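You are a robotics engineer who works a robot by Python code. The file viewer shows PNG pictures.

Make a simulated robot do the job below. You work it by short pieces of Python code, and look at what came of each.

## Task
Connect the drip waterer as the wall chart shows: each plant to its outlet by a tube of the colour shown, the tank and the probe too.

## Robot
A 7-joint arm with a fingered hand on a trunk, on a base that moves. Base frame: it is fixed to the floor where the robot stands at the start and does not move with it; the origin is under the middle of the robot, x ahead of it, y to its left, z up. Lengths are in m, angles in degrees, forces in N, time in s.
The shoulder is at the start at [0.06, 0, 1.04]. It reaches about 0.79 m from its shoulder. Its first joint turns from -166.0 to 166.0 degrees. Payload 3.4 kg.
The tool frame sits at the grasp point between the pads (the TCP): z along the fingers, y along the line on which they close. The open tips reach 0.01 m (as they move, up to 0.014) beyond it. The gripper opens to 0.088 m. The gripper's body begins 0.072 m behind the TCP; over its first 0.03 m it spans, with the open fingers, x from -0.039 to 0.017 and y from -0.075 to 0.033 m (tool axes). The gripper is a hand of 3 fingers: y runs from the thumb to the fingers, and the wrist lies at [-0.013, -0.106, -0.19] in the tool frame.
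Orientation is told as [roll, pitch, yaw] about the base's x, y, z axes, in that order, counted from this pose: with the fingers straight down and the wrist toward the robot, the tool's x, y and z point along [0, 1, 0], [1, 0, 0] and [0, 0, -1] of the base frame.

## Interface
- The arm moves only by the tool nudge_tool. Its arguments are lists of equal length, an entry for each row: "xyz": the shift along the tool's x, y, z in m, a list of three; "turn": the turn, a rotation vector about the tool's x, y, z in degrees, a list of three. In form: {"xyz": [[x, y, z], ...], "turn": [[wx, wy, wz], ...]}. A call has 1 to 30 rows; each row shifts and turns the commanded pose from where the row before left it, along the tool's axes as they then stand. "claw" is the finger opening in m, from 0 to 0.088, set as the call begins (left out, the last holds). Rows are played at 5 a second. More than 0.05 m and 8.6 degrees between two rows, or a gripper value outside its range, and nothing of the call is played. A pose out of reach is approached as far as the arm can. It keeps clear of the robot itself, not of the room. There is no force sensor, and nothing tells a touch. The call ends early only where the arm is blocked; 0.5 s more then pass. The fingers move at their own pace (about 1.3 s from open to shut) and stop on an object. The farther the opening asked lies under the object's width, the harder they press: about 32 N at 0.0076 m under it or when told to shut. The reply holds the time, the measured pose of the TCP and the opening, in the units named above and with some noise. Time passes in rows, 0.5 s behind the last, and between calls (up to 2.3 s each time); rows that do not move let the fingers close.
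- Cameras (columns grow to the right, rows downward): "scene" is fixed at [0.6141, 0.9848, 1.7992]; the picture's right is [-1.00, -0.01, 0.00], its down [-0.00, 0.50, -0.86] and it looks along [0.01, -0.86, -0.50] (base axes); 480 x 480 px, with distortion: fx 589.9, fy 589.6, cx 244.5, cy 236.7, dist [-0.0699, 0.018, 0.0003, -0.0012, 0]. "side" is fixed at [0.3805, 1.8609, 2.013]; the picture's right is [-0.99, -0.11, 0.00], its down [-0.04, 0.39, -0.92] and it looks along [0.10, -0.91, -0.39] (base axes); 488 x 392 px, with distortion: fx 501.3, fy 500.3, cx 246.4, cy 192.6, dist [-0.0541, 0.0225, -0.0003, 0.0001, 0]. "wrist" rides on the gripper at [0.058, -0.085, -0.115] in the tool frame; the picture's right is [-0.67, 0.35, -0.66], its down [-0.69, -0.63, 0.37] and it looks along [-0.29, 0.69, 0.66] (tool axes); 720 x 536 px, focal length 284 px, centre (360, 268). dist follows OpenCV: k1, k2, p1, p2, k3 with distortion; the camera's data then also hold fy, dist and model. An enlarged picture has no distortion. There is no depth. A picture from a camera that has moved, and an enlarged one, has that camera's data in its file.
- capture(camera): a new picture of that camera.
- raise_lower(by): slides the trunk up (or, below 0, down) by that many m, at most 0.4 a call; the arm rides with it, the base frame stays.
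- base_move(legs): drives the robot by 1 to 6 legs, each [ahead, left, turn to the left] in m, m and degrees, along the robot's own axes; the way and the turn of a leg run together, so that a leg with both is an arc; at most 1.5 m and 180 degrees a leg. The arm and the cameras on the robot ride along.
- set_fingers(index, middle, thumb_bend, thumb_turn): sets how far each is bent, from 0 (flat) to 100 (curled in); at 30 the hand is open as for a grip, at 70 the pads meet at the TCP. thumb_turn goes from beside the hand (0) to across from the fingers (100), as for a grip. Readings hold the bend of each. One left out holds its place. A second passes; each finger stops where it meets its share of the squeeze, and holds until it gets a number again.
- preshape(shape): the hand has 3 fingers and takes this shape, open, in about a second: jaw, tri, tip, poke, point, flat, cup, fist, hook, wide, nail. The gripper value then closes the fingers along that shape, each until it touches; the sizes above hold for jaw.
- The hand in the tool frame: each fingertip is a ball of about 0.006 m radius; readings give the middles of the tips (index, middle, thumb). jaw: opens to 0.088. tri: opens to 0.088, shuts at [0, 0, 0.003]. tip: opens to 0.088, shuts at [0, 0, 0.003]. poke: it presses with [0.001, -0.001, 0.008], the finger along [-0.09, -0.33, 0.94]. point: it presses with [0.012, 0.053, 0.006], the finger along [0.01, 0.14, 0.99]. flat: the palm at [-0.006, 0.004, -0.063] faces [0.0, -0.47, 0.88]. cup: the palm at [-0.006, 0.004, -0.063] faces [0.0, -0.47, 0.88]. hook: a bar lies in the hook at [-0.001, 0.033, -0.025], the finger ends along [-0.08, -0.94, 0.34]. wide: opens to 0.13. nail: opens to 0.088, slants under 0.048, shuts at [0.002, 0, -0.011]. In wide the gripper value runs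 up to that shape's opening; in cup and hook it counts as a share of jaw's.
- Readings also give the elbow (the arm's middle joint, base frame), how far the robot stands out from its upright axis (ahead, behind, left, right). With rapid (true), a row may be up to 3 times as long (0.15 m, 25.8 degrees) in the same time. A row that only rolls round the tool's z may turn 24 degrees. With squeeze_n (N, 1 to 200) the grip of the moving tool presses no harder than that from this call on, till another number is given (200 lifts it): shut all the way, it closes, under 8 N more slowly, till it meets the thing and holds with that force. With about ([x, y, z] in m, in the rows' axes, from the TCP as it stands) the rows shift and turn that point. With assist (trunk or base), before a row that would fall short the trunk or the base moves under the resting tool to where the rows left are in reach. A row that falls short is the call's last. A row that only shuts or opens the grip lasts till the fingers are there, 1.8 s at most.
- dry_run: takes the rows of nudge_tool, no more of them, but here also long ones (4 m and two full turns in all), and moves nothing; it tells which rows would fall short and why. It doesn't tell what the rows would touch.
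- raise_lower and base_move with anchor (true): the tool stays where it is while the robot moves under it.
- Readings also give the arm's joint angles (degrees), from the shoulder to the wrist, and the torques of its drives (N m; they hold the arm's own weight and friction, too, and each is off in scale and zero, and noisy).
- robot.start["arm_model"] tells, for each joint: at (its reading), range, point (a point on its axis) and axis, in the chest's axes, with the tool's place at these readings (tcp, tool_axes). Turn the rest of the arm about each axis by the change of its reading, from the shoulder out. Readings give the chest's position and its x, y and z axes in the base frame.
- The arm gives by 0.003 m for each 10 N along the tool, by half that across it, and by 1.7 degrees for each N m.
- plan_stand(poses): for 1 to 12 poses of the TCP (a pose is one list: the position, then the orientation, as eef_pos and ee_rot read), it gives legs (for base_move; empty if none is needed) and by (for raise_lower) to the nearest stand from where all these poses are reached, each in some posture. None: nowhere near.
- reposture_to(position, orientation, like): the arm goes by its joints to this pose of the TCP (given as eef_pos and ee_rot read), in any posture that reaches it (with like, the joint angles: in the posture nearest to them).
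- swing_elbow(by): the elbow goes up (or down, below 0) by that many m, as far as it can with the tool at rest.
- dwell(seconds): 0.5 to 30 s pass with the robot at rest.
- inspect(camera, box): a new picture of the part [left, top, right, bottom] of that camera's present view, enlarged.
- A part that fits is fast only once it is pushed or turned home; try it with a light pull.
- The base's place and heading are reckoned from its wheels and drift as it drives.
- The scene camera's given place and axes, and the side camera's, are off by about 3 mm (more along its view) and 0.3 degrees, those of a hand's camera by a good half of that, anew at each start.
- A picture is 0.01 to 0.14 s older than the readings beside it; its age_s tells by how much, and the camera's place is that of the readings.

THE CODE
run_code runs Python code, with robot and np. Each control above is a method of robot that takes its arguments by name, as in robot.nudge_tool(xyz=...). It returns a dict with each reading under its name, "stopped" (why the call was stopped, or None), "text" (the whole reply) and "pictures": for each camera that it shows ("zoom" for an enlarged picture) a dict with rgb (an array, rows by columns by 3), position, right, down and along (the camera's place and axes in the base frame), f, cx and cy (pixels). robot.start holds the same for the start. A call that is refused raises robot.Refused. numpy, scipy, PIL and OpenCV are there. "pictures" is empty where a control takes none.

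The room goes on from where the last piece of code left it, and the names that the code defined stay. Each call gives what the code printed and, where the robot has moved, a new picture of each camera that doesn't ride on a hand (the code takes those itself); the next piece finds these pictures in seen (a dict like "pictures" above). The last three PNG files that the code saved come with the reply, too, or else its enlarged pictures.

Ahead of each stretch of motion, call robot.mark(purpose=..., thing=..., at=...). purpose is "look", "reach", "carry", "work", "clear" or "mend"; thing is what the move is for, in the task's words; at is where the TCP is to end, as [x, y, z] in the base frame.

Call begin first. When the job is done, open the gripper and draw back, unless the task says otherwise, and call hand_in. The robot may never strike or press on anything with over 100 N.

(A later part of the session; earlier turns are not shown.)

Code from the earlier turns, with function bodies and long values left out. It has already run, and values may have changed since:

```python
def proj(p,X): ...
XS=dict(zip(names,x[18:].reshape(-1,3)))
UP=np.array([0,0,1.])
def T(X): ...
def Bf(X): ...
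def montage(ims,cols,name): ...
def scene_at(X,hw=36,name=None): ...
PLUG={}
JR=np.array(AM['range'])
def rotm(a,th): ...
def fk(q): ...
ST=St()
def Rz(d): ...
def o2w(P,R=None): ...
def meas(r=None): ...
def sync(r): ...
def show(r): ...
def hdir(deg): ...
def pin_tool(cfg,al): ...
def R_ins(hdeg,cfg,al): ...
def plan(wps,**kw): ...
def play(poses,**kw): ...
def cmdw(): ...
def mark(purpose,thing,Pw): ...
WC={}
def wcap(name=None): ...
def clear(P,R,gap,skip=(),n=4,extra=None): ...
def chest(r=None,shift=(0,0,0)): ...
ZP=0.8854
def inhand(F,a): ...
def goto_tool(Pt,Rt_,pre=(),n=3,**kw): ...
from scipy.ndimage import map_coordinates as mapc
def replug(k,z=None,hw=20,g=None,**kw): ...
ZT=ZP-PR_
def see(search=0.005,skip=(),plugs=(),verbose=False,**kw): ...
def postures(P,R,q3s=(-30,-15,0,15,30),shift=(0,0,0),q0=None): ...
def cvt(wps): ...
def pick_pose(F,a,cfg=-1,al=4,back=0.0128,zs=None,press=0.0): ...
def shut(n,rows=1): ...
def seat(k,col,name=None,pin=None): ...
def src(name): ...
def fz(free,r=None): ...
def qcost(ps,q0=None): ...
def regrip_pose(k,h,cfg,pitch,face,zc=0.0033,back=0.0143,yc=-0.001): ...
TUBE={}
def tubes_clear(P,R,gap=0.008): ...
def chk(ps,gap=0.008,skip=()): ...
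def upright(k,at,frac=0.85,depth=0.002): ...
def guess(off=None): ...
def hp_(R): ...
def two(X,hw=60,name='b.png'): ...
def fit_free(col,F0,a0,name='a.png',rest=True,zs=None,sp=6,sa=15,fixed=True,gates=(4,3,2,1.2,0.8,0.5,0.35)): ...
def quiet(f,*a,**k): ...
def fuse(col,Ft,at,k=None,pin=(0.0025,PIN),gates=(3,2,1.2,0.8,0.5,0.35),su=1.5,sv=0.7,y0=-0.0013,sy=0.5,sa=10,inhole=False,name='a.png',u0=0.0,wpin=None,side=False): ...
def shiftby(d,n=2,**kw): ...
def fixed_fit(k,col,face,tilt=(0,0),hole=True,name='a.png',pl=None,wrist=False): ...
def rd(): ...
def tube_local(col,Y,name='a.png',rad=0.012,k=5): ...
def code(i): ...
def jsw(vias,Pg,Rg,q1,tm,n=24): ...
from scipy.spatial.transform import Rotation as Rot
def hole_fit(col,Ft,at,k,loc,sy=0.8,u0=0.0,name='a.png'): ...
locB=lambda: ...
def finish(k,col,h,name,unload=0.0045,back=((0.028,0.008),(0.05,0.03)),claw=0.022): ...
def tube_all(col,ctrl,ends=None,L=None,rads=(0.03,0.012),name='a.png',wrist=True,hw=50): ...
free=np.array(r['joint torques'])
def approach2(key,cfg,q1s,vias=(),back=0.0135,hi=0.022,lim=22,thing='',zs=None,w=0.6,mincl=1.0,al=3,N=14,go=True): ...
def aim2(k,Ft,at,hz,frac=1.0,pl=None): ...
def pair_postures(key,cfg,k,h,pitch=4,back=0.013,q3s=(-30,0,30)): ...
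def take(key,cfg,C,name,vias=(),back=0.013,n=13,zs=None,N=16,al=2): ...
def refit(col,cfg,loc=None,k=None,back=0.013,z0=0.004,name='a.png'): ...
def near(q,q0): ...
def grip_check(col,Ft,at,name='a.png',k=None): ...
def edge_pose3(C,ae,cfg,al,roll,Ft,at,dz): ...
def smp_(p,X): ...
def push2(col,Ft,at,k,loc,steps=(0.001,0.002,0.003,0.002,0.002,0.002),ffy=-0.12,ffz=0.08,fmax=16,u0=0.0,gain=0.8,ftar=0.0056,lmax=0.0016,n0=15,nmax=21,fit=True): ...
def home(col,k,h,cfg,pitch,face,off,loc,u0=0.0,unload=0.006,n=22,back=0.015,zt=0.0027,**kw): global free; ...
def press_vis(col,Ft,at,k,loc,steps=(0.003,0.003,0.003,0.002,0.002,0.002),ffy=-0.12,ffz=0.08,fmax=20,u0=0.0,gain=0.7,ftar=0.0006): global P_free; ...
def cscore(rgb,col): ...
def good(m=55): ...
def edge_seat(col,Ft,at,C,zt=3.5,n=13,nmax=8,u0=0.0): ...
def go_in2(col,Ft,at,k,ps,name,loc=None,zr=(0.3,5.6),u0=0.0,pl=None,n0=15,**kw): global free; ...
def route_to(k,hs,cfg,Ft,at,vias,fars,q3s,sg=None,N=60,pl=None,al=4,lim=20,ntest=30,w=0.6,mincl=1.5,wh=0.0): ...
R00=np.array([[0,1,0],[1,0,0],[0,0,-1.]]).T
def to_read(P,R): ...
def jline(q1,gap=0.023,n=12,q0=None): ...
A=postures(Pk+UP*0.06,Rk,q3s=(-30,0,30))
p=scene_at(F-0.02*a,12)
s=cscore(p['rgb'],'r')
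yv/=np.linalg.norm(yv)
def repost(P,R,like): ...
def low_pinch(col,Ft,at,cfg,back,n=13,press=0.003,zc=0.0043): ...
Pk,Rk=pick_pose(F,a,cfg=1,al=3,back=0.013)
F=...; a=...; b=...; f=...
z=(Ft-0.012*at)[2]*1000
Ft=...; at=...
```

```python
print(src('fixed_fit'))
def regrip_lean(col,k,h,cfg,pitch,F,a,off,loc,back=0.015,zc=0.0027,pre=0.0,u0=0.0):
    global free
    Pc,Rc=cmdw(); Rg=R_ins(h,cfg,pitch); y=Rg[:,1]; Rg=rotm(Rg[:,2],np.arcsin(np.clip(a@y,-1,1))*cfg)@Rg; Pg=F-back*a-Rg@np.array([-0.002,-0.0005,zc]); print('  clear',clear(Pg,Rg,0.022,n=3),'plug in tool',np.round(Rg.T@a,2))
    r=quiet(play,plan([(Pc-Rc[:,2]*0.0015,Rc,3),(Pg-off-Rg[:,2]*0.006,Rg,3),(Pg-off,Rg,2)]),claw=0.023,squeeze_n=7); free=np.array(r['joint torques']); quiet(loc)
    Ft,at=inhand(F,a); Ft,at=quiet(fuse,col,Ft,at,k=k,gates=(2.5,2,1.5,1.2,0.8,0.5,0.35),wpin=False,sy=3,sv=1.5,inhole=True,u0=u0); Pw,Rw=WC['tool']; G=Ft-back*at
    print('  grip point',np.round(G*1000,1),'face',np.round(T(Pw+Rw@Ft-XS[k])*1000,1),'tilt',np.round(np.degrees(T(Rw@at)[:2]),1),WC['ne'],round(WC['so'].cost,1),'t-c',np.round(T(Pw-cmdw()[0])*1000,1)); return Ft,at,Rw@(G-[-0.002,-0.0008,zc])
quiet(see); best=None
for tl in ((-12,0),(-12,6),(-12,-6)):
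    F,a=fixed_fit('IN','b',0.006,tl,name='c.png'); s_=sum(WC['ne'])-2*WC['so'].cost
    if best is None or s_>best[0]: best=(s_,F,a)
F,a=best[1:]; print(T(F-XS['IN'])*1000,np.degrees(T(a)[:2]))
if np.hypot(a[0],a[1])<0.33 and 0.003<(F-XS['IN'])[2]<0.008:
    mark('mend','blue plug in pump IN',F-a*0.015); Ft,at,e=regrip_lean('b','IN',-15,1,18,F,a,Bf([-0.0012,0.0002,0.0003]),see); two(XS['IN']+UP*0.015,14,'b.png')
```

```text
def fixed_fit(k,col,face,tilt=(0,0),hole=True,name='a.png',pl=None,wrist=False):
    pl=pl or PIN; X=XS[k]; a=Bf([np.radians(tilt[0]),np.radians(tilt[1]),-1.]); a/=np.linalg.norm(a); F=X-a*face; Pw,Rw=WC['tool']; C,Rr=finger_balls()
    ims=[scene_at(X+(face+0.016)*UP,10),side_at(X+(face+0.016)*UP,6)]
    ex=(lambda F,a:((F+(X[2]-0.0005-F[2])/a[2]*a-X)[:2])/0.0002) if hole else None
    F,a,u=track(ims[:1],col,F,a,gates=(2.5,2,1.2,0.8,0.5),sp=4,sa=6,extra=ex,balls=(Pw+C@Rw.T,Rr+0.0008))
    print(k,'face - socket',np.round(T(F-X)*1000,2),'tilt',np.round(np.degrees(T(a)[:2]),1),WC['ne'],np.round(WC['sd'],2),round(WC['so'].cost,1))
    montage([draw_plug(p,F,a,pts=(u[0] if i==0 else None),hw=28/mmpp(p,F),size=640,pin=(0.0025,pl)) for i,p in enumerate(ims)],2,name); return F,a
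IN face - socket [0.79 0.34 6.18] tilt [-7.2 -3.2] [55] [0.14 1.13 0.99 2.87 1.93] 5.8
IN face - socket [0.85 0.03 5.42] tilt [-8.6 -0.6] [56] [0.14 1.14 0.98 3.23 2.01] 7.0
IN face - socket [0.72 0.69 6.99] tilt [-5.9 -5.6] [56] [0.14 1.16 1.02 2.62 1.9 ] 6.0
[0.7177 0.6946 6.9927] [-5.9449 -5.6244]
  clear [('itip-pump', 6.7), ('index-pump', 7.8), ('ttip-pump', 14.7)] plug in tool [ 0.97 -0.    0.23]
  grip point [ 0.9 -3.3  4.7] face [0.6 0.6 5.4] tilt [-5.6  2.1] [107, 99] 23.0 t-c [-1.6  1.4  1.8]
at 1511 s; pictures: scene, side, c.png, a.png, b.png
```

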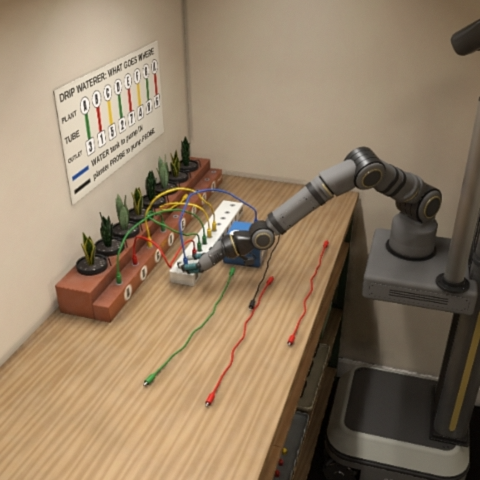

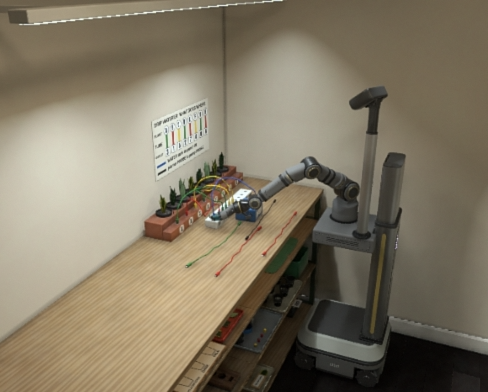

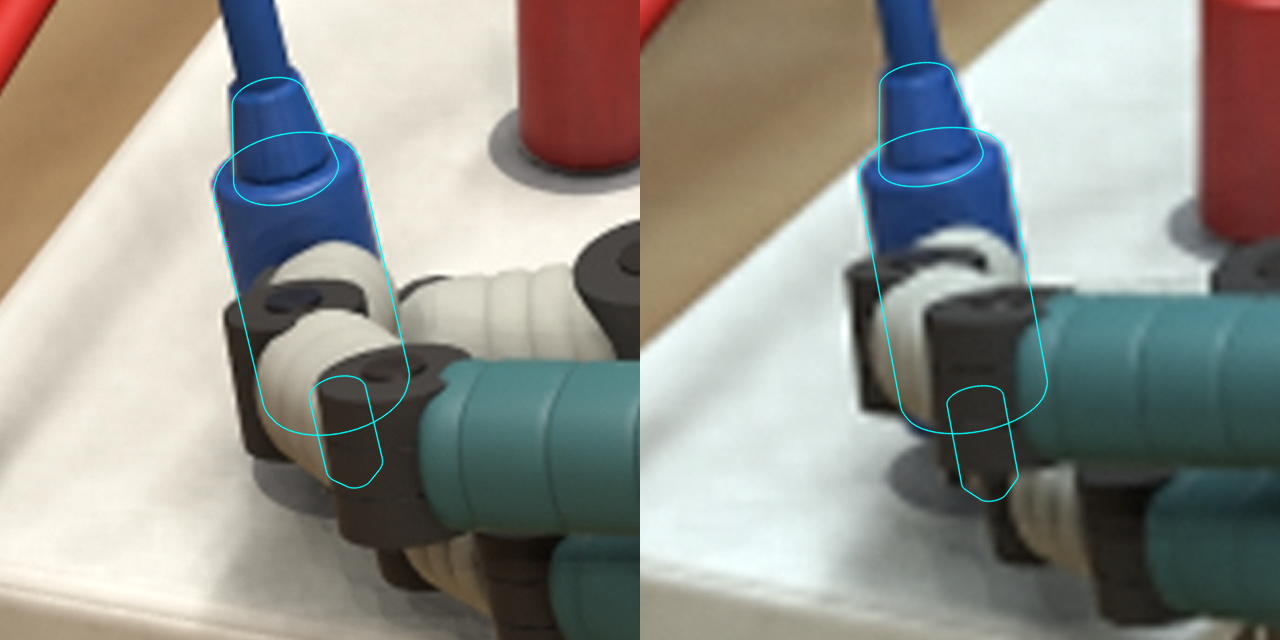

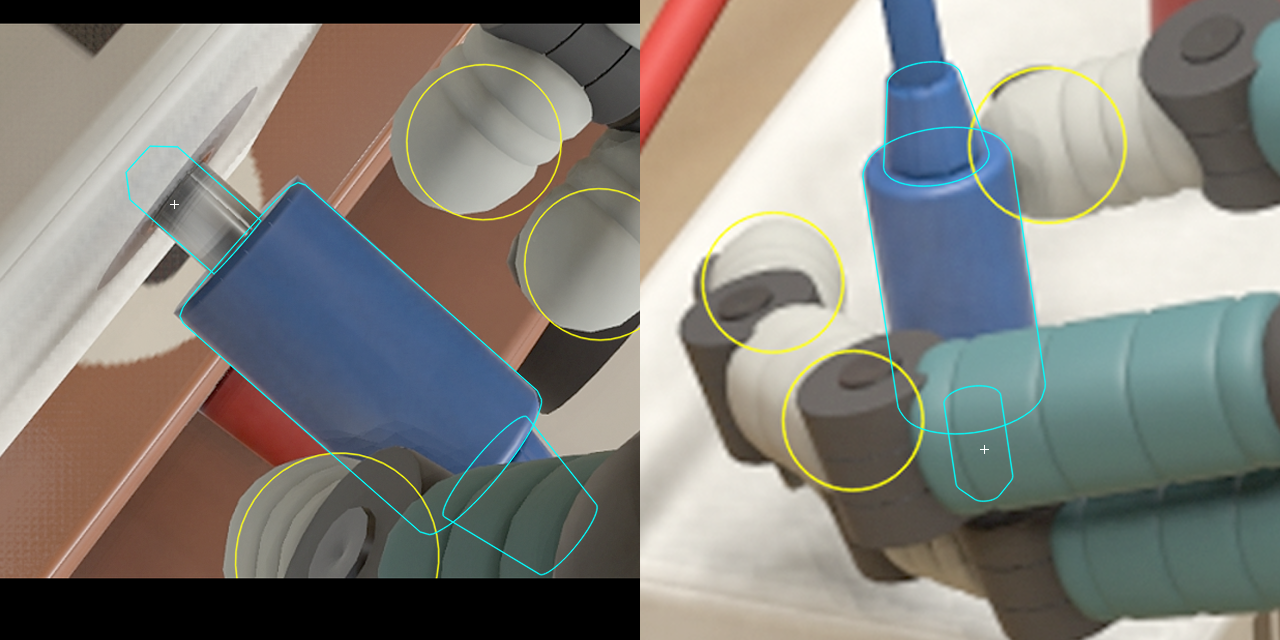

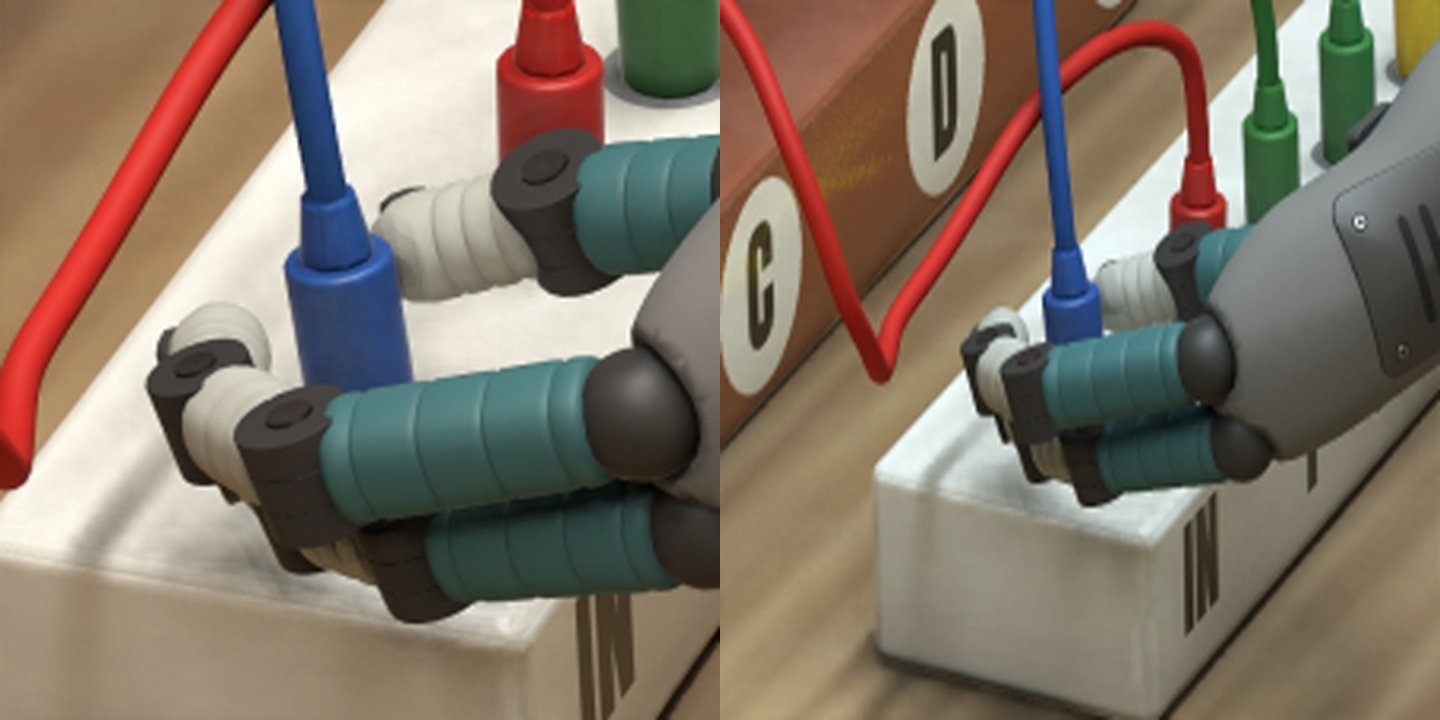

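```python
def home2(col,k,h,cfg,pitch,Ft,at,loc,u0=0.0,n=22,back=0.015,zt=0.0026,**kw):
    """hand open round the standing plug (Ft,at fitted): centre, close, upright, press"""
    global free
    Pw,Rw=WC['tool']; Fw,aw=Pw+Rw@Ft,Rw@at; R0=R_ins(h,cfg,pitch); lean=-(aw@hdir(h)); G=Fw-back*aw
    if lean<0: G=G+hdir(h)*(-lean)*0.02*0.75; Rg=R0
    else: Rg=R_ins(h,cfg,pitch+np.degrees(lean)*0.85)
    Pg=G-Rg@np.array([-0.002,-0.0008,zt])
    for tr in range(3):
        r=quiet(goto_tool,Pg,Rg,n=2); free=np.array(r['joint torques'])
        quiet(shut,8); quiet(loc); Ft,at=inhand(Fw,aw); Ft,at,a,face=hole_fit(col,Ft,at,k,loc,u0=u0,sy=1.5); z=(Ft-back*at)[2]
        if 0.0014<z<0.0045 or tr==2 or not good(45): break
        Pw,Rw=WC['tool']; Fw,aw=Pw+Rw@Ft,Rw@at; Pc,Rc=cmdw(); r=quiet(play,plan([(Pc,Rc,2)]),claw=0.018,squeeze_n=7); Pg=Pw+Rw[:,2]*(z-0.003); Rg=Rw
    if not(0.001<z<0.0049 and good(45)): print('HALT z'); return Ft,at,None
    quiet(shut,14); a=WC['tool'][1]@at
    if np.hypot(a[0],a[1])>0.04:
        P2,R2=quiet(upright,k,at,frac=0.85,depth=0.001); r=quiet(play,plan([(P2,R2,2.5)])); Ft,at,a,face=hole_fit(col,Ft,at,k,loc,u0=u0); z=(Ft-back*at)[2]
        if not 0.0005<z<0.005: print('HALT z2'); return Ft,at,None
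    quiet(shut,n if 0.0014<z<0.0044 else 18)
    return press_vis(col,Ft,at,k,loc,u0=u0,**kw)
def push2(col,Ft,at,k,loc,steps=(0.001,0.002,0.0025,0.002,0.002,0.002),ffy=-0.12,ffz=0.08,fmax=16,u0=0.0,gain=0.8,ftar=0.0056,lmax=0.0016,n0=15,nmax=20):
    x0=Ft[0]; Ft,at,a,face=hole_fit(col,Ft,at,k,loc,u0=u0); tot=0; f=fz(free); n=n0
    for s in steps:
        z=(Ft-0.012*at)[2]*1000; edge=not 1.3<z<4.5
        Pc,Rc=cmdw(); l=np.array([a[0],a[1],0])*0.022*gain; l*=min(1,lmax/max(np.linalg.norm(l),1e-9)); hz=Rc[:,2]*[1,1,0]; hz/=np.linalg.norm(hz); w=Rc@np.array([-0.013,-0.106,-0.19]); ax=np.cross(w,UP); ax/=np.linalg.norm(ax)
        if edge and (z-3)*(l@hz)<0: l=l-hz*(l@hz)*0.6
        n2=n if edge else float(np.clip(round((f[2]+s*1300)*1.9),n,nmax)); kw=dict(claw=0.0,squeeze_n=n2) if n2>n else {}; n=n2; s=min(s,0.002) if edge else s
        z0=rd()[2]; r=quiet(play,plan([(Pc+l+s*(ffy*Rc[:,1]+ffz*hz-UP),rotm(ax,np.radians(s*1000*0.22))@Rc,1.5)]),**kw); tot+=s; f=fz(free)
        print('push',round(tot*1000,1),'n',n,'dz',round((rd()[2]-z0)*1000,1),rd(),'force',f,'tip x',np.array(r['fingertips'])[:,0]*1000,'pitch',hp_(o2w(*meas())[1])[1:3],r['stopped'])
        Ft,at,a,face=hole_fit(col,Ft,at,k,loc,u0=u0); z=(Ft-0.012*at)[2]*1000
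        if r['stopped'] or f[2]>fmax or face<(ftar if 0.8<z<5 else max(ftar,0.006)) or np.hypot(a[0],a[1])>0.19 or abs(Ft[0]-x0)>0.0045 or sum(WC['ne'])<48 or not -0.8<z<6.5: break
    return Ft,at,face
Ft,at,face=home2('b','IN',-15,1,11.5,Ft,at,see); two(XS['IN']+UP*0.015,14,'b.png')
```

```text
face 5.1 tilt [-5.  -0.8] Mt [1.5 0.3 0.8] al 12.0 [87, 47] 7.4
   face 5.0 tilt [-4.4 -0.4] Mt [1.  0.  3.5] al 12.5 [57, 40] 5.6
   face 5.1 tilt [ 0.8 -0.7] Mt [0.6 0.4 3.6] al 14.0 [55, 44] 5.0
   face 5.5 tilt [ 0.2 -5.1] Mt [0.7 0.2 3.5] al 14.5 [56, 44] 7.0
push 3.0 dz -1.3 [ 0.8444 -0.1082  0.9382] force [-0.9  2.8  6.9] tip x [ 8.1 -9.3  0.5] pitch [13, 1] None
   face 5.2 tilt [1.8 0.7] Mt [-1.1  1.   3.8] al 15.0 [37, 49] 7.8
push 6.0 dz -2.3 [ 0.8449 -0.1092  0.9359] force [-2.3  1.6 10. ] tip x [ 5.3 -9.3 -1.4] pitch [14, 1] None
   face 4.1 tilt [-1.3  0.6] Mt [-0.7  0.9  3.6] al 12.4 [57, 45] 5.8
push 9.0 dz 0.4 [ 0.845  -0.1087  0.9363] force [-2.3  2.3 13.1] tip x [ 5.3 -9.3 -1.4] pitch [14, 1] None
   face 3.9 tilt [-0.7  1.3] Mt [-0.7  0.9  3.7] al 13.3 [55, 47] 3.8
push 11.0 dz -3.7 [ 0.8451 -0.1076  0.9326] force [ 1.1  3.6 11.1] tip x [ 5.3 -9.3 -1.4] pitch [14, 0] None
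   face 1.6 tilt [ 2.  -3.7] Mt [-3.3  0.8  3.2] al 17.5 [32, 47] 9.2
push 13.0 dz -1.1 [ 0.8443 -0.1087  0.9315] force [ 0.7  5.2 11.5] tip x [ 5.3 -9.3 -0.3] pitch [15, 0] None
   face 1.0 tilt [ 1.8 -5. ] Mt [-4.2  0.8  2.6] al 18.0 [31, 53] 10.1
push 15.0 dz -1.3 [ 0.8454 -0.109   0.9302] force [ 2.3  7.5 13.1] tip x [ 2.7 -8.8 -0.8] pitch [15, 0] None
   face 0.8 tilt [ 2.8 -3.7] Mt [-5.5  1.3  2.5] al 19.1 [22, 54] 9.7
at 1527 s; pictures: scene, side, a.png, b.png
```

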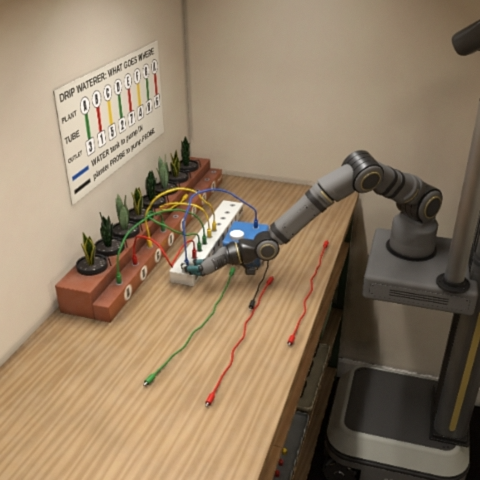

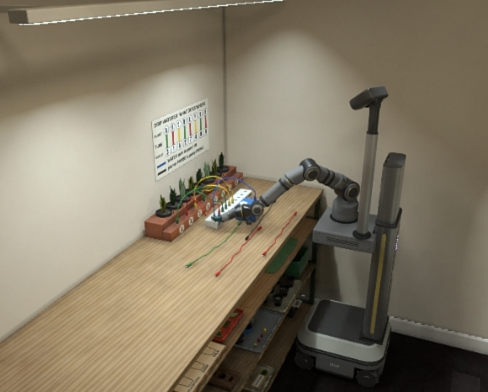

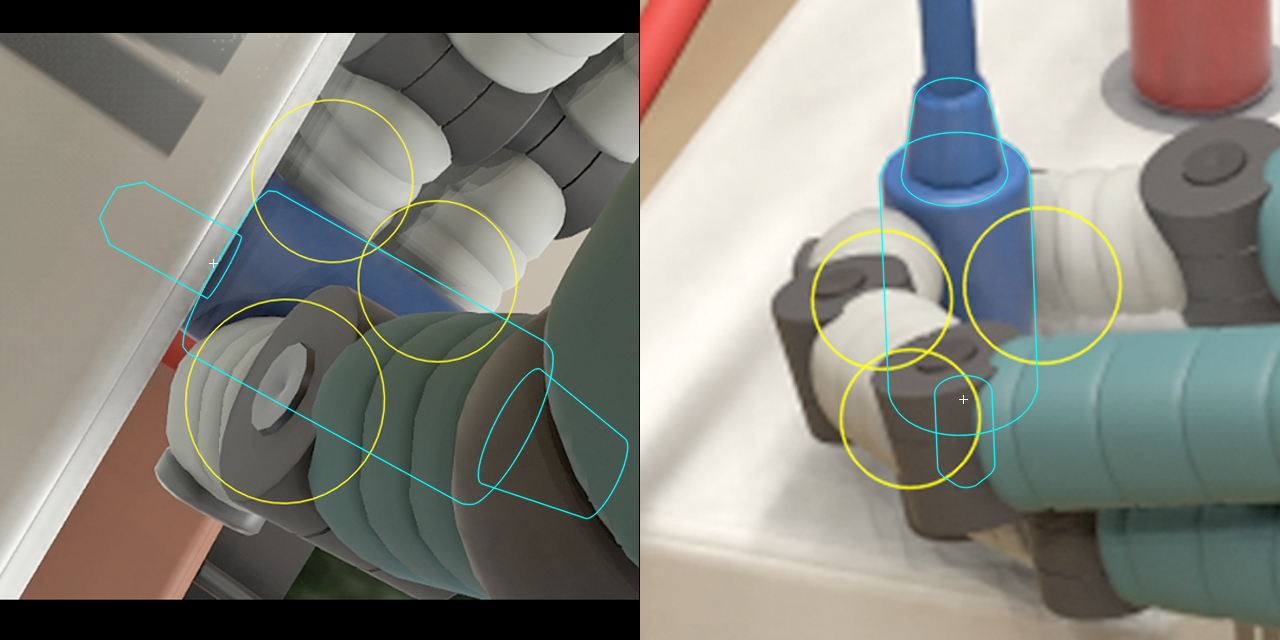

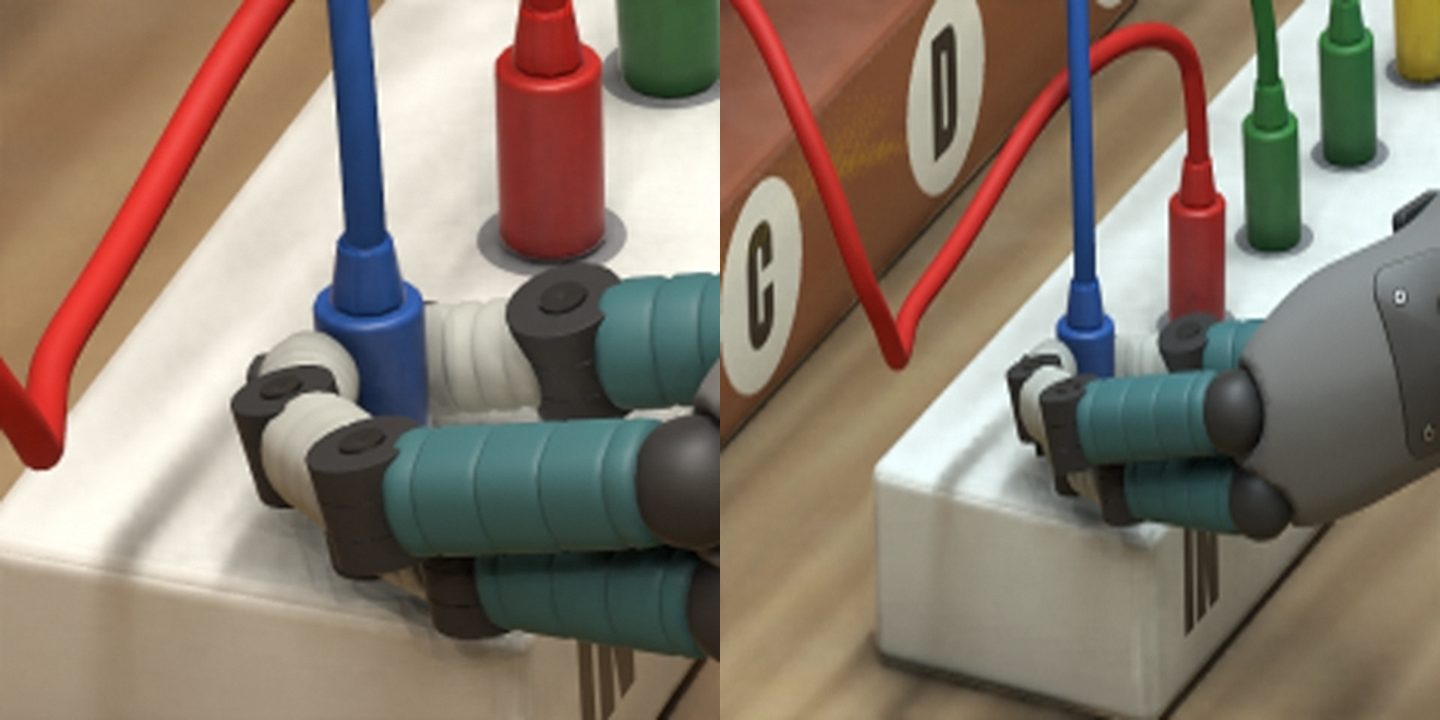

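```python
im=finish('IN','b',-15,'blue plug in pump IN',unload=0.0095,back=((0.03,0.012),(0.085,0.04)))
i2=seat('1','r'); i3=replug('y2b',z=0.9365,hw=14); montage([im,i2,i3],3,'a.png'); two(Bf([.93,-.40,.98]),50,'b.png'); two(Bf([.70,-.30,.92]),110,'c.png'); show(ST.last); print(src('tube_local')); print(src('air_pinch'))
```

```text
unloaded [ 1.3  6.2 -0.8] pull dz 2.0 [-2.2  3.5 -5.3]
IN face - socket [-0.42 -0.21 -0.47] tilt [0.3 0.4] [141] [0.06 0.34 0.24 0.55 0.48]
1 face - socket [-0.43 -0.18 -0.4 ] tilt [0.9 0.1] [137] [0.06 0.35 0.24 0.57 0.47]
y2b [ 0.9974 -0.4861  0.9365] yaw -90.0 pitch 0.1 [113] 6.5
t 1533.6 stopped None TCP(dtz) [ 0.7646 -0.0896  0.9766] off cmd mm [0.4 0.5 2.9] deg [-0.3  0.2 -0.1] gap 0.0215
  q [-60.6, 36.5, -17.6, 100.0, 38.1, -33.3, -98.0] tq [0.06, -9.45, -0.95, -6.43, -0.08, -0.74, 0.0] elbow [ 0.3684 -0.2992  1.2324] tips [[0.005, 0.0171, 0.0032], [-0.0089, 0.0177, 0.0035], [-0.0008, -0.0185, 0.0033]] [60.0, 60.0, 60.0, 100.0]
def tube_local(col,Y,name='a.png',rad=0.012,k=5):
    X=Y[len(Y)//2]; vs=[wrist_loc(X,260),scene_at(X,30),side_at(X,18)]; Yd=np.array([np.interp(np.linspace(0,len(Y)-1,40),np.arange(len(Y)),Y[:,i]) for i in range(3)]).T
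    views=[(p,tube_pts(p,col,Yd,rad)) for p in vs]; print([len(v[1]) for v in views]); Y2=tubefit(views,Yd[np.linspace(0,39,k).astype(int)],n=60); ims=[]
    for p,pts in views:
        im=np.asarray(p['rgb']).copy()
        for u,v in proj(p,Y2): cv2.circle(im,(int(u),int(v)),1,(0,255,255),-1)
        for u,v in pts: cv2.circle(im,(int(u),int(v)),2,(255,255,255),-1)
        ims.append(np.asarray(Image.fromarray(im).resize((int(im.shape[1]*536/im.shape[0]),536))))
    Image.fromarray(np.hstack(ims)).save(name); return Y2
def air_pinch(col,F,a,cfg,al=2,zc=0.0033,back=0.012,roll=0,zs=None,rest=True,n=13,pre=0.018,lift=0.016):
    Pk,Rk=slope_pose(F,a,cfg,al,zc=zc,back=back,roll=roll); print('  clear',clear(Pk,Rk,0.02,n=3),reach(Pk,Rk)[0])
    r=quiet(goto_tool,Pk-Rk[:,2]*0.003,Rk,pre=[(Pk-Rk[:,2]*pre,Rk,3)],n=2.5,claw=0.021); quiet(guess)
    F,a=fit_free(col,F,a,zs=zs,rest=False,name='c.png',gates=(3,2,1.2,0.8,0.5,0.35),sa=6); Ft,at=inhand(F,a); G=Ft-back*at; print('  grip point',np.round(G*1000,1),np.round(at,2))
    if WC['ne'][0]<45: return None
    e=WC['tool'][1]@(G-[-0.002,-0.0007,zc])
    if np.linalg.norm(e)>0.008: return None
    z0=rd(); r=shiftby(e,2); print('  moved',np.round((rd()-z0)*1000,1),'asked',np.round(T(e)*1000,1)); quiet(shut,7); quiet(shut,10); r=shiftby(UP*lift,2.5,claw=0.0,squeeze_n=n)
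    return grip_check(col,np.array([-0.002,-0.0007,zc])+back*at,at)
at 1534 s; pictures: scene, side, a.png, b.png, c.png
```

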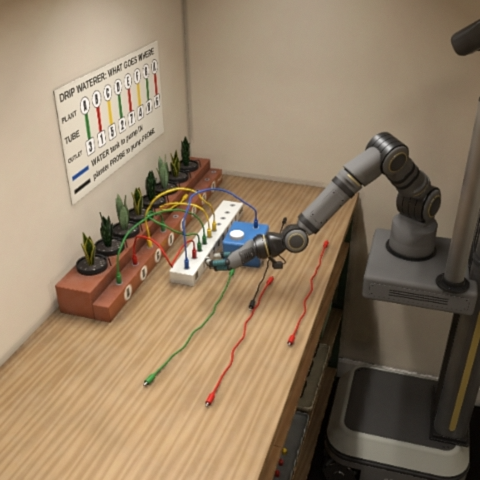

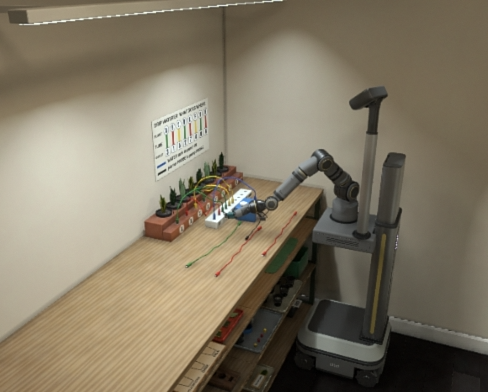

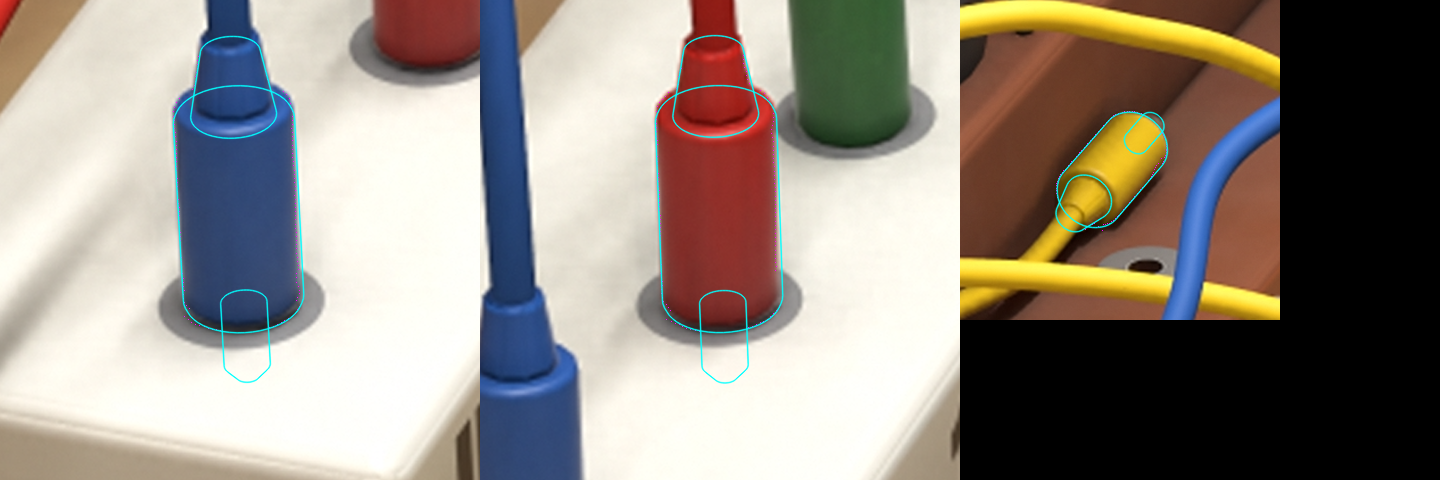

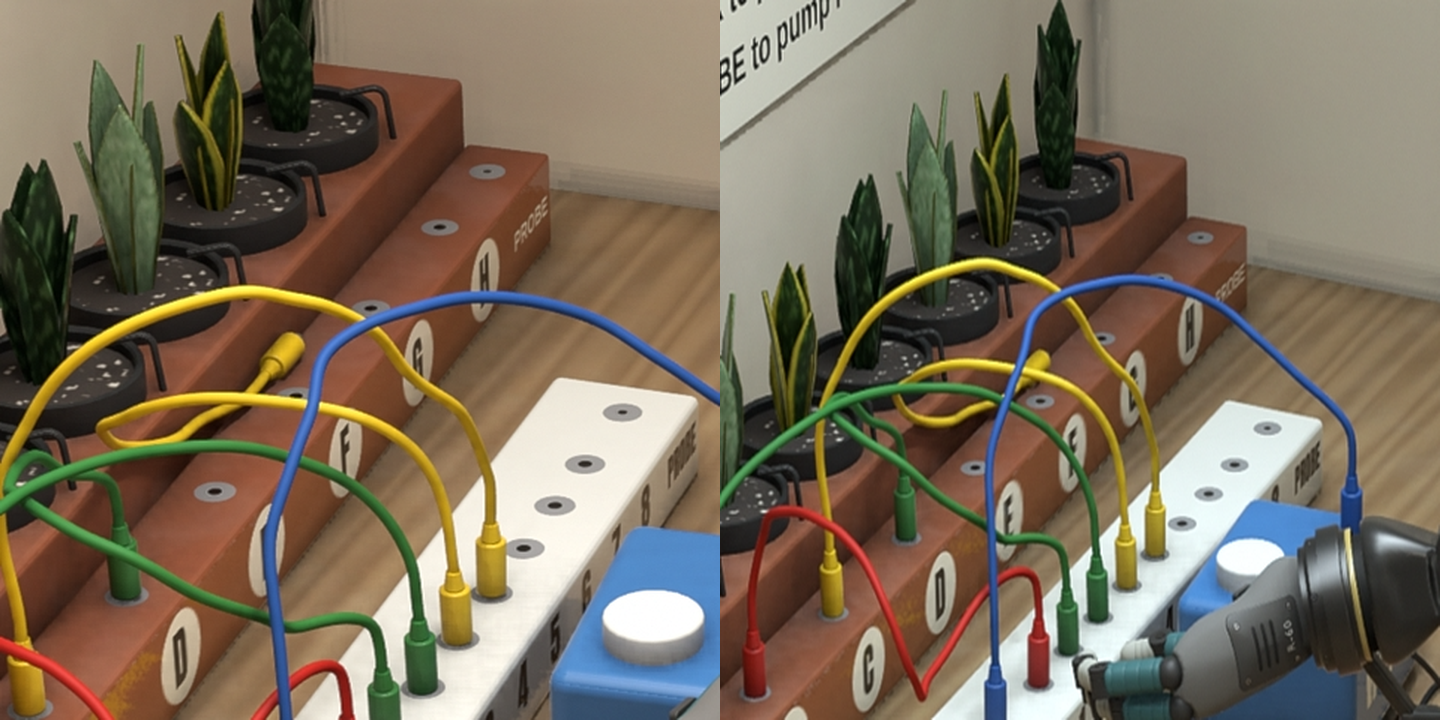

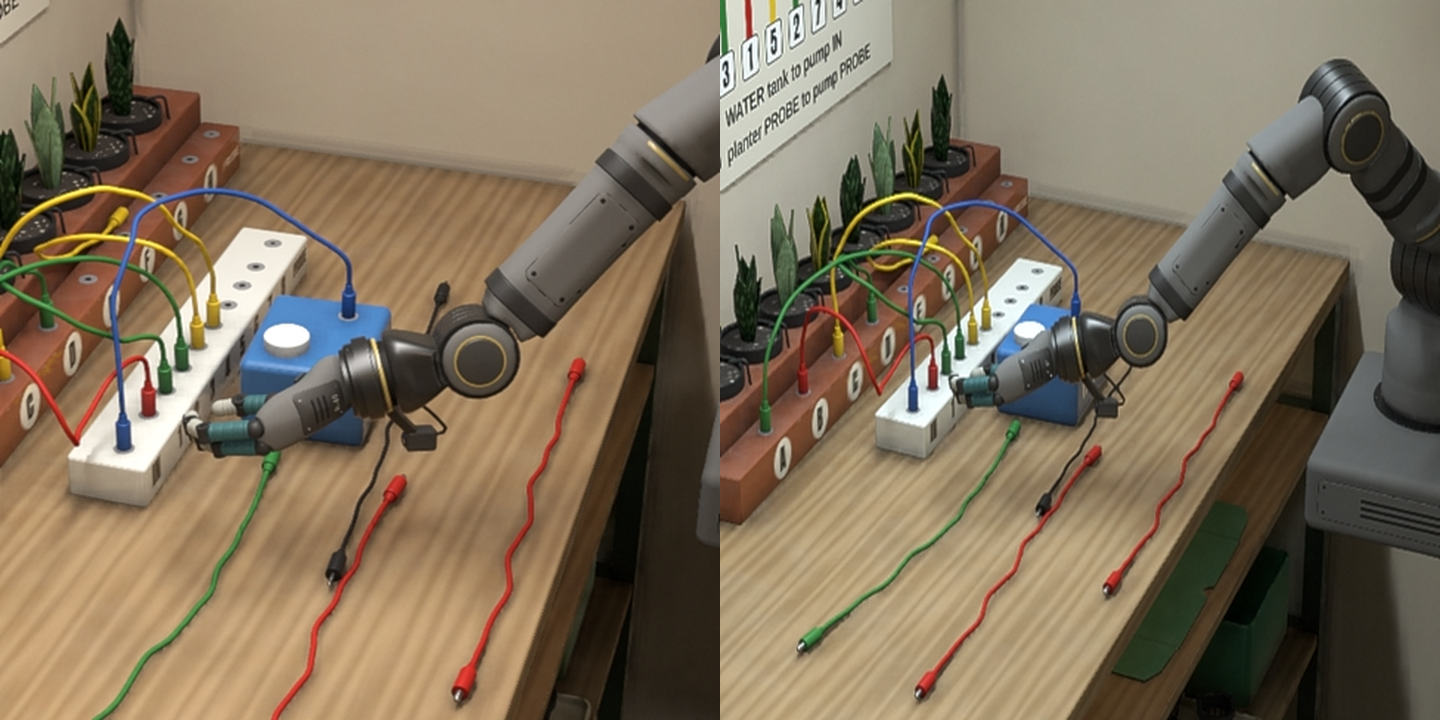

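```python
quiet(see); F,a=PLUG['y2b']
ctrl=[XS['IN']+UP*0.032]+[Bf(x) for x in ([.855,-.108,1.0],[.85,-.13,1.06],[.82,-.18,1.11],[.77,-.24,1.11],[.73,-.29,1.07],[.715,-.314,1.02])]+[XS['T']+UP*0.032]
TUBE['b1']=tube_all('b',ctrl,ends={0:ctrl[0],7:ctrl[-1]},L=0.41,name='b.png',wrist=False,hw=56); print(np.round(T(TUBE['b1'][::11]),3))
Y0=TUBE['y2']; print(np.round(T(Y0[::16]),3)); Y0=Y0 if np.linalg.norm(Y0[0]-XS['4'])<np.linalg.norm(Y0[-1]-XS['4']) else Y0[::-1]
ctrl=list(Y0[np.linspace(0,len(Y0)-1,11).astype(int)]); ctrl[0]=XS['4']+UP*0.032; ctrl[-1]=F-0.032*a
Yy=tube_all('y',ctrl,ends={0:ctrl[0],10:ctrl[-1]},L=0.41,rads=(0.012,0.007),name='a.png',wrist=False,hw=44); print(np.round(T(Yy[::5]),3)); print(np.round(T(TUBE['y1'][::16]),3))
```

```text
cost 119.8 L 0.424
cost 125.3 L 0.423
[30, 30]
[[ 0.847 -0.109  0.952]
 [ 0.851 -0.114  1.002]
 [ 0.858 -0.134  1.043]
 [ 0.86  -0.17   1.078]
 [ 0.842 -0.214  1.099]
 [ 0.801 -0.248  1.096]
 [ 0.766 -0.269  1.074]
 [ 0.736 -0.284  1.048]
 [ 0.712 -0.297  1.022]
 [ 0.714 -0.316  0.987]]
[[ 0.845 -0.282  0.95 ]
 [ 0.855 -0.289  0.99 ]
 [ 0.872 -0.273  1.021]
 [ 0.904 -0.254  1.035]
 [ 0.944 -0.251  1.032]
 [ 0.977 -0.269  1.013]
 [ 1.002 -0.292  0.989]
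 [ 1.009 -0.325  0.965]
 [ 1.003 -0.363  0.95 ]
 [ 0.995 -0.404  0.945]]
cost 16.7 L 0.411
cost 19.7 L 0.415
[30, 30]
[[ 0.846 -0.283  0.952]
 [ 0.847 -0.283  0.97 ]
 [ 0.85  -0.281  0.989]
 [ 0.857 -0.277  1.006]
 [ 0.868 -0.272  1.019]
 [ 0.885 -0.266  1.027]
 [ 0.905 -0.26   1.031]
 [ 0.926 -0.256  1.032]
 [ 0.945 -0.254  1.03 ]
 [ 0.964 -0.257  1.022]
 [ 0.98  -0.265  1.011]
 [ 0.994 -0.277  0.999]
 [ 1.002 -0.292  0.987]
 [ 1.005 -0.309  0.974]
 [ 1.005 -0.328  0.963]
 [ 1.006 -0.348  0.954]
 [ 1.006 -0.37   0.947]
 [ 1.004 -0.392  0.942]
 [ 1.001 -0.414  0.939]
 [ 0.999 -0.436  0.937]]
[[ 0.844 -0.323  0.951]
 [ 0.847 -0.317  0.997]
 [ 0.85  -0.288  1.027]
 [ 0.851 -0.256  1.057]
 [ 0.859 -0.226  1.085]
 [ 0.884 -0.194  1.097]
 [ 0.917 -0.17   1.092]
 [ 0.948 -0.152  1.071]
 [ 0.97  -0.148  1.038]
 [ 0.981 -0.159  0.999]]
at 1534 s; pictures: b.png, a.png
```

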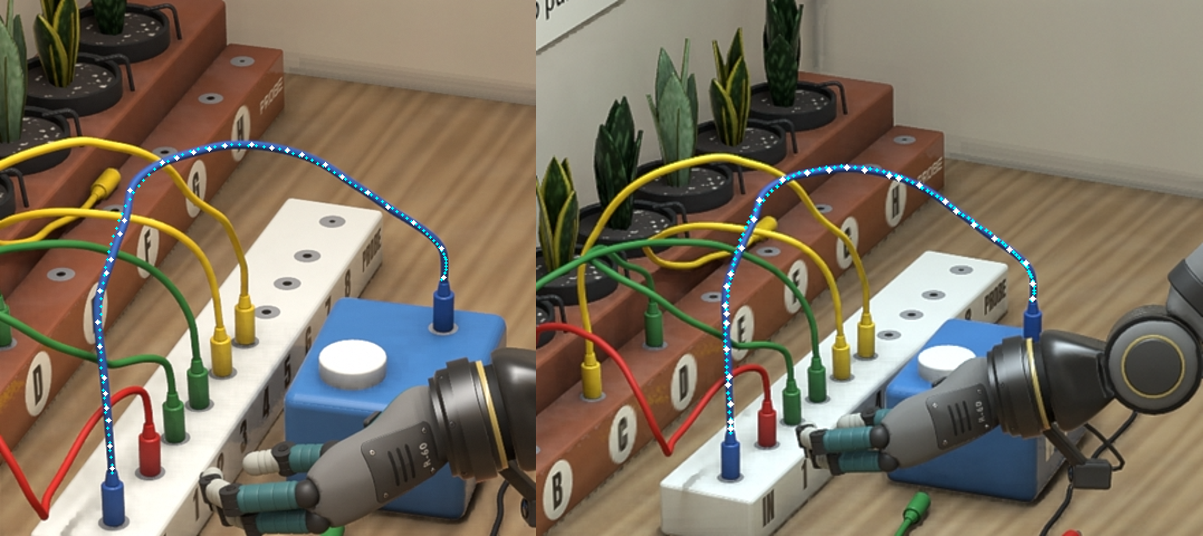

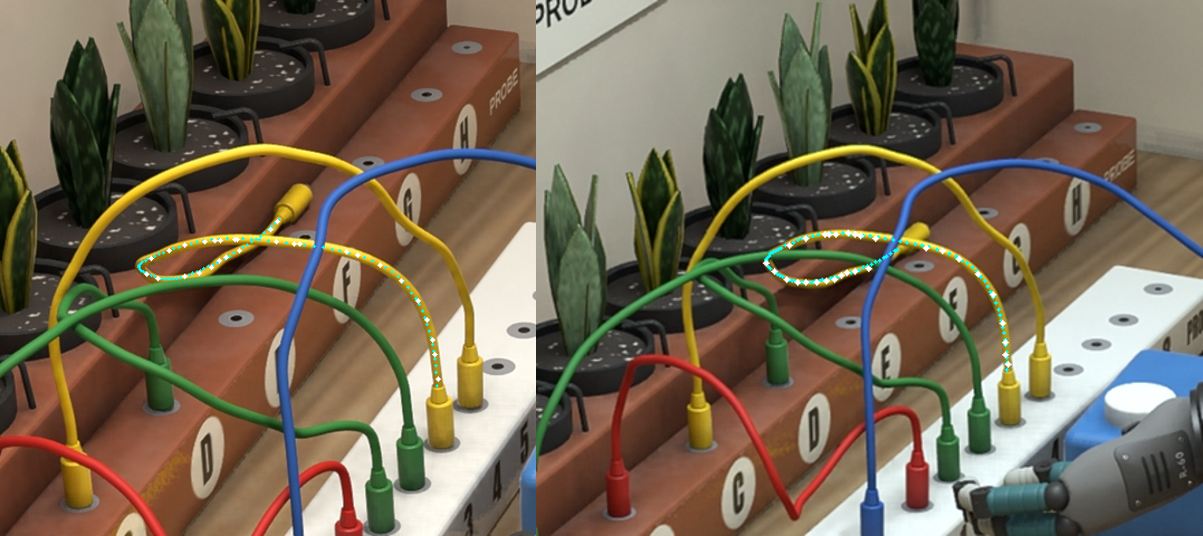

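```python
TUBE['y2']=Yy
def R_hp(h,pitch,roll=0):
    """fingers pointing along heading h, pitched down, thumb underneath; roll about the fingers"""
    p=np.radians(pitch); z=hdir(h)*np.cos(p)-UP*np.sin(p); y=hdir(h)*np.sin(p)+UP*np.cos(p); return rotm(z,np.radians(roll))@np.c_[np.cross(y,z),y,z]
def tmin(P,R,gap,skip=()): return min((float(v),k,n) for k,n,v in tubes_clear(P,R,gap) if k not in skip)
def travel(P,R,vias,q3s=(-30,0,30),gap=0.023,N=18,lim=20,skip=(),mint=6,mincl=3,w=0.8,qf=None,n=16):
    q0=np.array(ST.last['joint angles'],float); pen=lambda q:4*np.maximum(0,15-np.minimum(q-JR[:,0],JR[:,1]-q)).sum()
    qs=sorted([q for q in postures(P,R,q3s=q3s) if qf is None or qf(q)],key=lambda q:np.abs(q-q0).sum()+pen(q))[:3]; print([np.round(q).astype(int).tolist() for q in qs]); rng=np.random.default_rng(2); C=[]; bad=[]
    for i in range(N if qs else 0):
        q1=qs[i%len(qs)]; tm=[(0,0.85)]*4 if i<len(qs) else [(0,0.85)]+[(rng.uniform(0,0.4),rng.uniform(0.5,0.88)) for _ in range(3)]
        wp=jsw(list(vias),P,R,q1,tm,n=n); t_=min(tmin(P_,R_,gap,skip) for P_,R_,_ in wp); c_=min(clear(P_,R_,gap,n=1)[0][::-1] for P_,R_,_ in wp)
        if t_[0]<mint or c_[0]<mincl: bad.append((t_,c_)); continue
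        ps=plan(cvt([(P_,R_,w) for P_,R_,_ in wp])); q=qcost(ps)
        if q[0]<lim and q[3]<0.001: C.append((q[0]*3+q[1]/5,ps))
        else: bad.append((round(q[0]),round(q[3],3)))
        if len(C)>=4: break
    if not C: print('no path',bad[:8]); return None
    ps=min(C,key=lambda x:x[0])[1]; chk(ps,gap); return ps
Cn=[]
for i in (28,31,34,37):
    X=Yy[i]; tg=Yy[i+2]-Yy[i-2]; tg/=np.linalg.norm(tg)
    for h in (50,58,66,74):
        for p_ in (25,40,55):
            for ro in (-20,0,20):
                R=R_hp(h,p_,ro); P=X+R[:,2]*0.016; wr=np.linalg.norm(P+R@np.array([-0.013,-0.106,-0.19])-(chest()[0]+chest()[1]@np.array([0.06,0,0])))
                if wr>0.562: continue
                t_=tmin(P,R,0.036,('y2',)); Cn.append((min(t_[0],14)+40*abs(tg@R[:,0]),i,h,p_,ro,round(wr,3),t_,np.round(R.T@tg,2)))
Cn.sort(key=lambda x:-x[0])
for c in Cn[:5]: print(c)
_,i,h,p_,ro=Cn[0][:5]; Xc=Yy[i]; Rcap=R_hp(h,p_,ro); Ppre=Xc-Rcap[:,2]*0.03; print(T(Xc),T(Ppre))
ps=travel(Ppre,Rcap,[(0.25,Bf([.66,-.12,1.04])),(0.5,Bf([.64,-.33,1.10])),(0.75,Bf([.80,-.42,1.10]))],gap=0.036)
if ps:
    mark('reach','yellow tube for plant F',Xc); r=quiet(play,ps,claw=0.036,squeeze_n=20); print(r['stopped'],r['joint angles']); see(); Pw,Rw=WC['tool']
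    Yl=tube_local('y',Yy[i-12:i+14],name='a.png',k=5,rad=0.015); L=(Yl-Pw)@Rw; print(np.round(L[::6]*1000,1)); wcap('b.png')
```

```text
(np.float64(44.98095138394043), 28, 50, 55, -20, np.float64(0.554), (18.2, 'y1', 'thumb'), array([-0.77,  0.54,  0.34]))
(np.float64(44.9744121749891), 37, 66, 25, 20, np.float64(0.56), (23.2, 'y1', 'flange'), array([-0.77,  0.41,  0.48]))
(np.float64(44.03231640281541), 31, 50, 40, -20, np.float64(0.551), (24.8, 'y1', 'thumb'), array([-0.75,  0.37,  0.55]))
(np.float64(44.015013977973496), 28, 66, 25, 0, np.float64(0.557), (15.0, 'y1', 'thumb'), array([-0.75,  0.42,  0.51]))
(np.float64(44.01501397797349), 28, 66, 40, 0, np.float64(0.556), (16.2, 'y1', 'thumb'), array([-0.75,  0.54,  0.39]))
[ 0.8971 -0.2625  1.0293] [ 0.8861 -0.2757  1.0539]
[[0, 49, 0, 53, 75, 61, -106], [14, 52, 30, 53, 50, 52, -100], [-14, 52, -30, 53, 97, 70, -106]]
qcost (np.float64(11.957391610406695), np.float64(587.2074462340745), np.float64(1.0291983288690452), 9.225020580119674e-05, [-3, 50, -6, 53, 80, 62, -107])
sim (21, [('ttip-tube4', 58.8), ('ttip-tube5', 61.6), ('thumb-tube4', 62.1), ('thumb-tube5', 64.1), ('cam-table', 69.5)], [-3, 50, -6, 53, 80, 62, -107], 0.0001)
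tubes {'g3': ('itip', 35.8), 'y2': ('ttip', 18.0), 'y1': ('thumb', 22.8), 'g1': ('itip', 81.3), 'b1': ('index', 47.4)}
None [8.1, 50.5, 17.0, 52.4, 61.0, 55.3, -102.7]
loc [] cost 0 tool-reading mm [ 0.2 -0.8 -1. ] tool-cmd [ 1.2 -0.8  2.2] sd [1. 1. 1.] rot [0. 0. 0.]
[30, 30, 30]
cost 279.0 L 0.31
[[140.  -60.4  67.8]
 [111.9 -57.2  53.5]
 [ 85.3 -47.8  39. ]
 [ 59.3 -33.8  27.6]
 [ 32.9 -17.3  22.4]
 [  5.2   0.1  26.8]
 [-22.8  16.3  41.3]
 [-43.6  28.6  57.9]
 [-48.6  33.8  66.8]
 [-29.2  29.3  58.4]]
at 1539 s; pictures: scene, side, a.png, b.png
```

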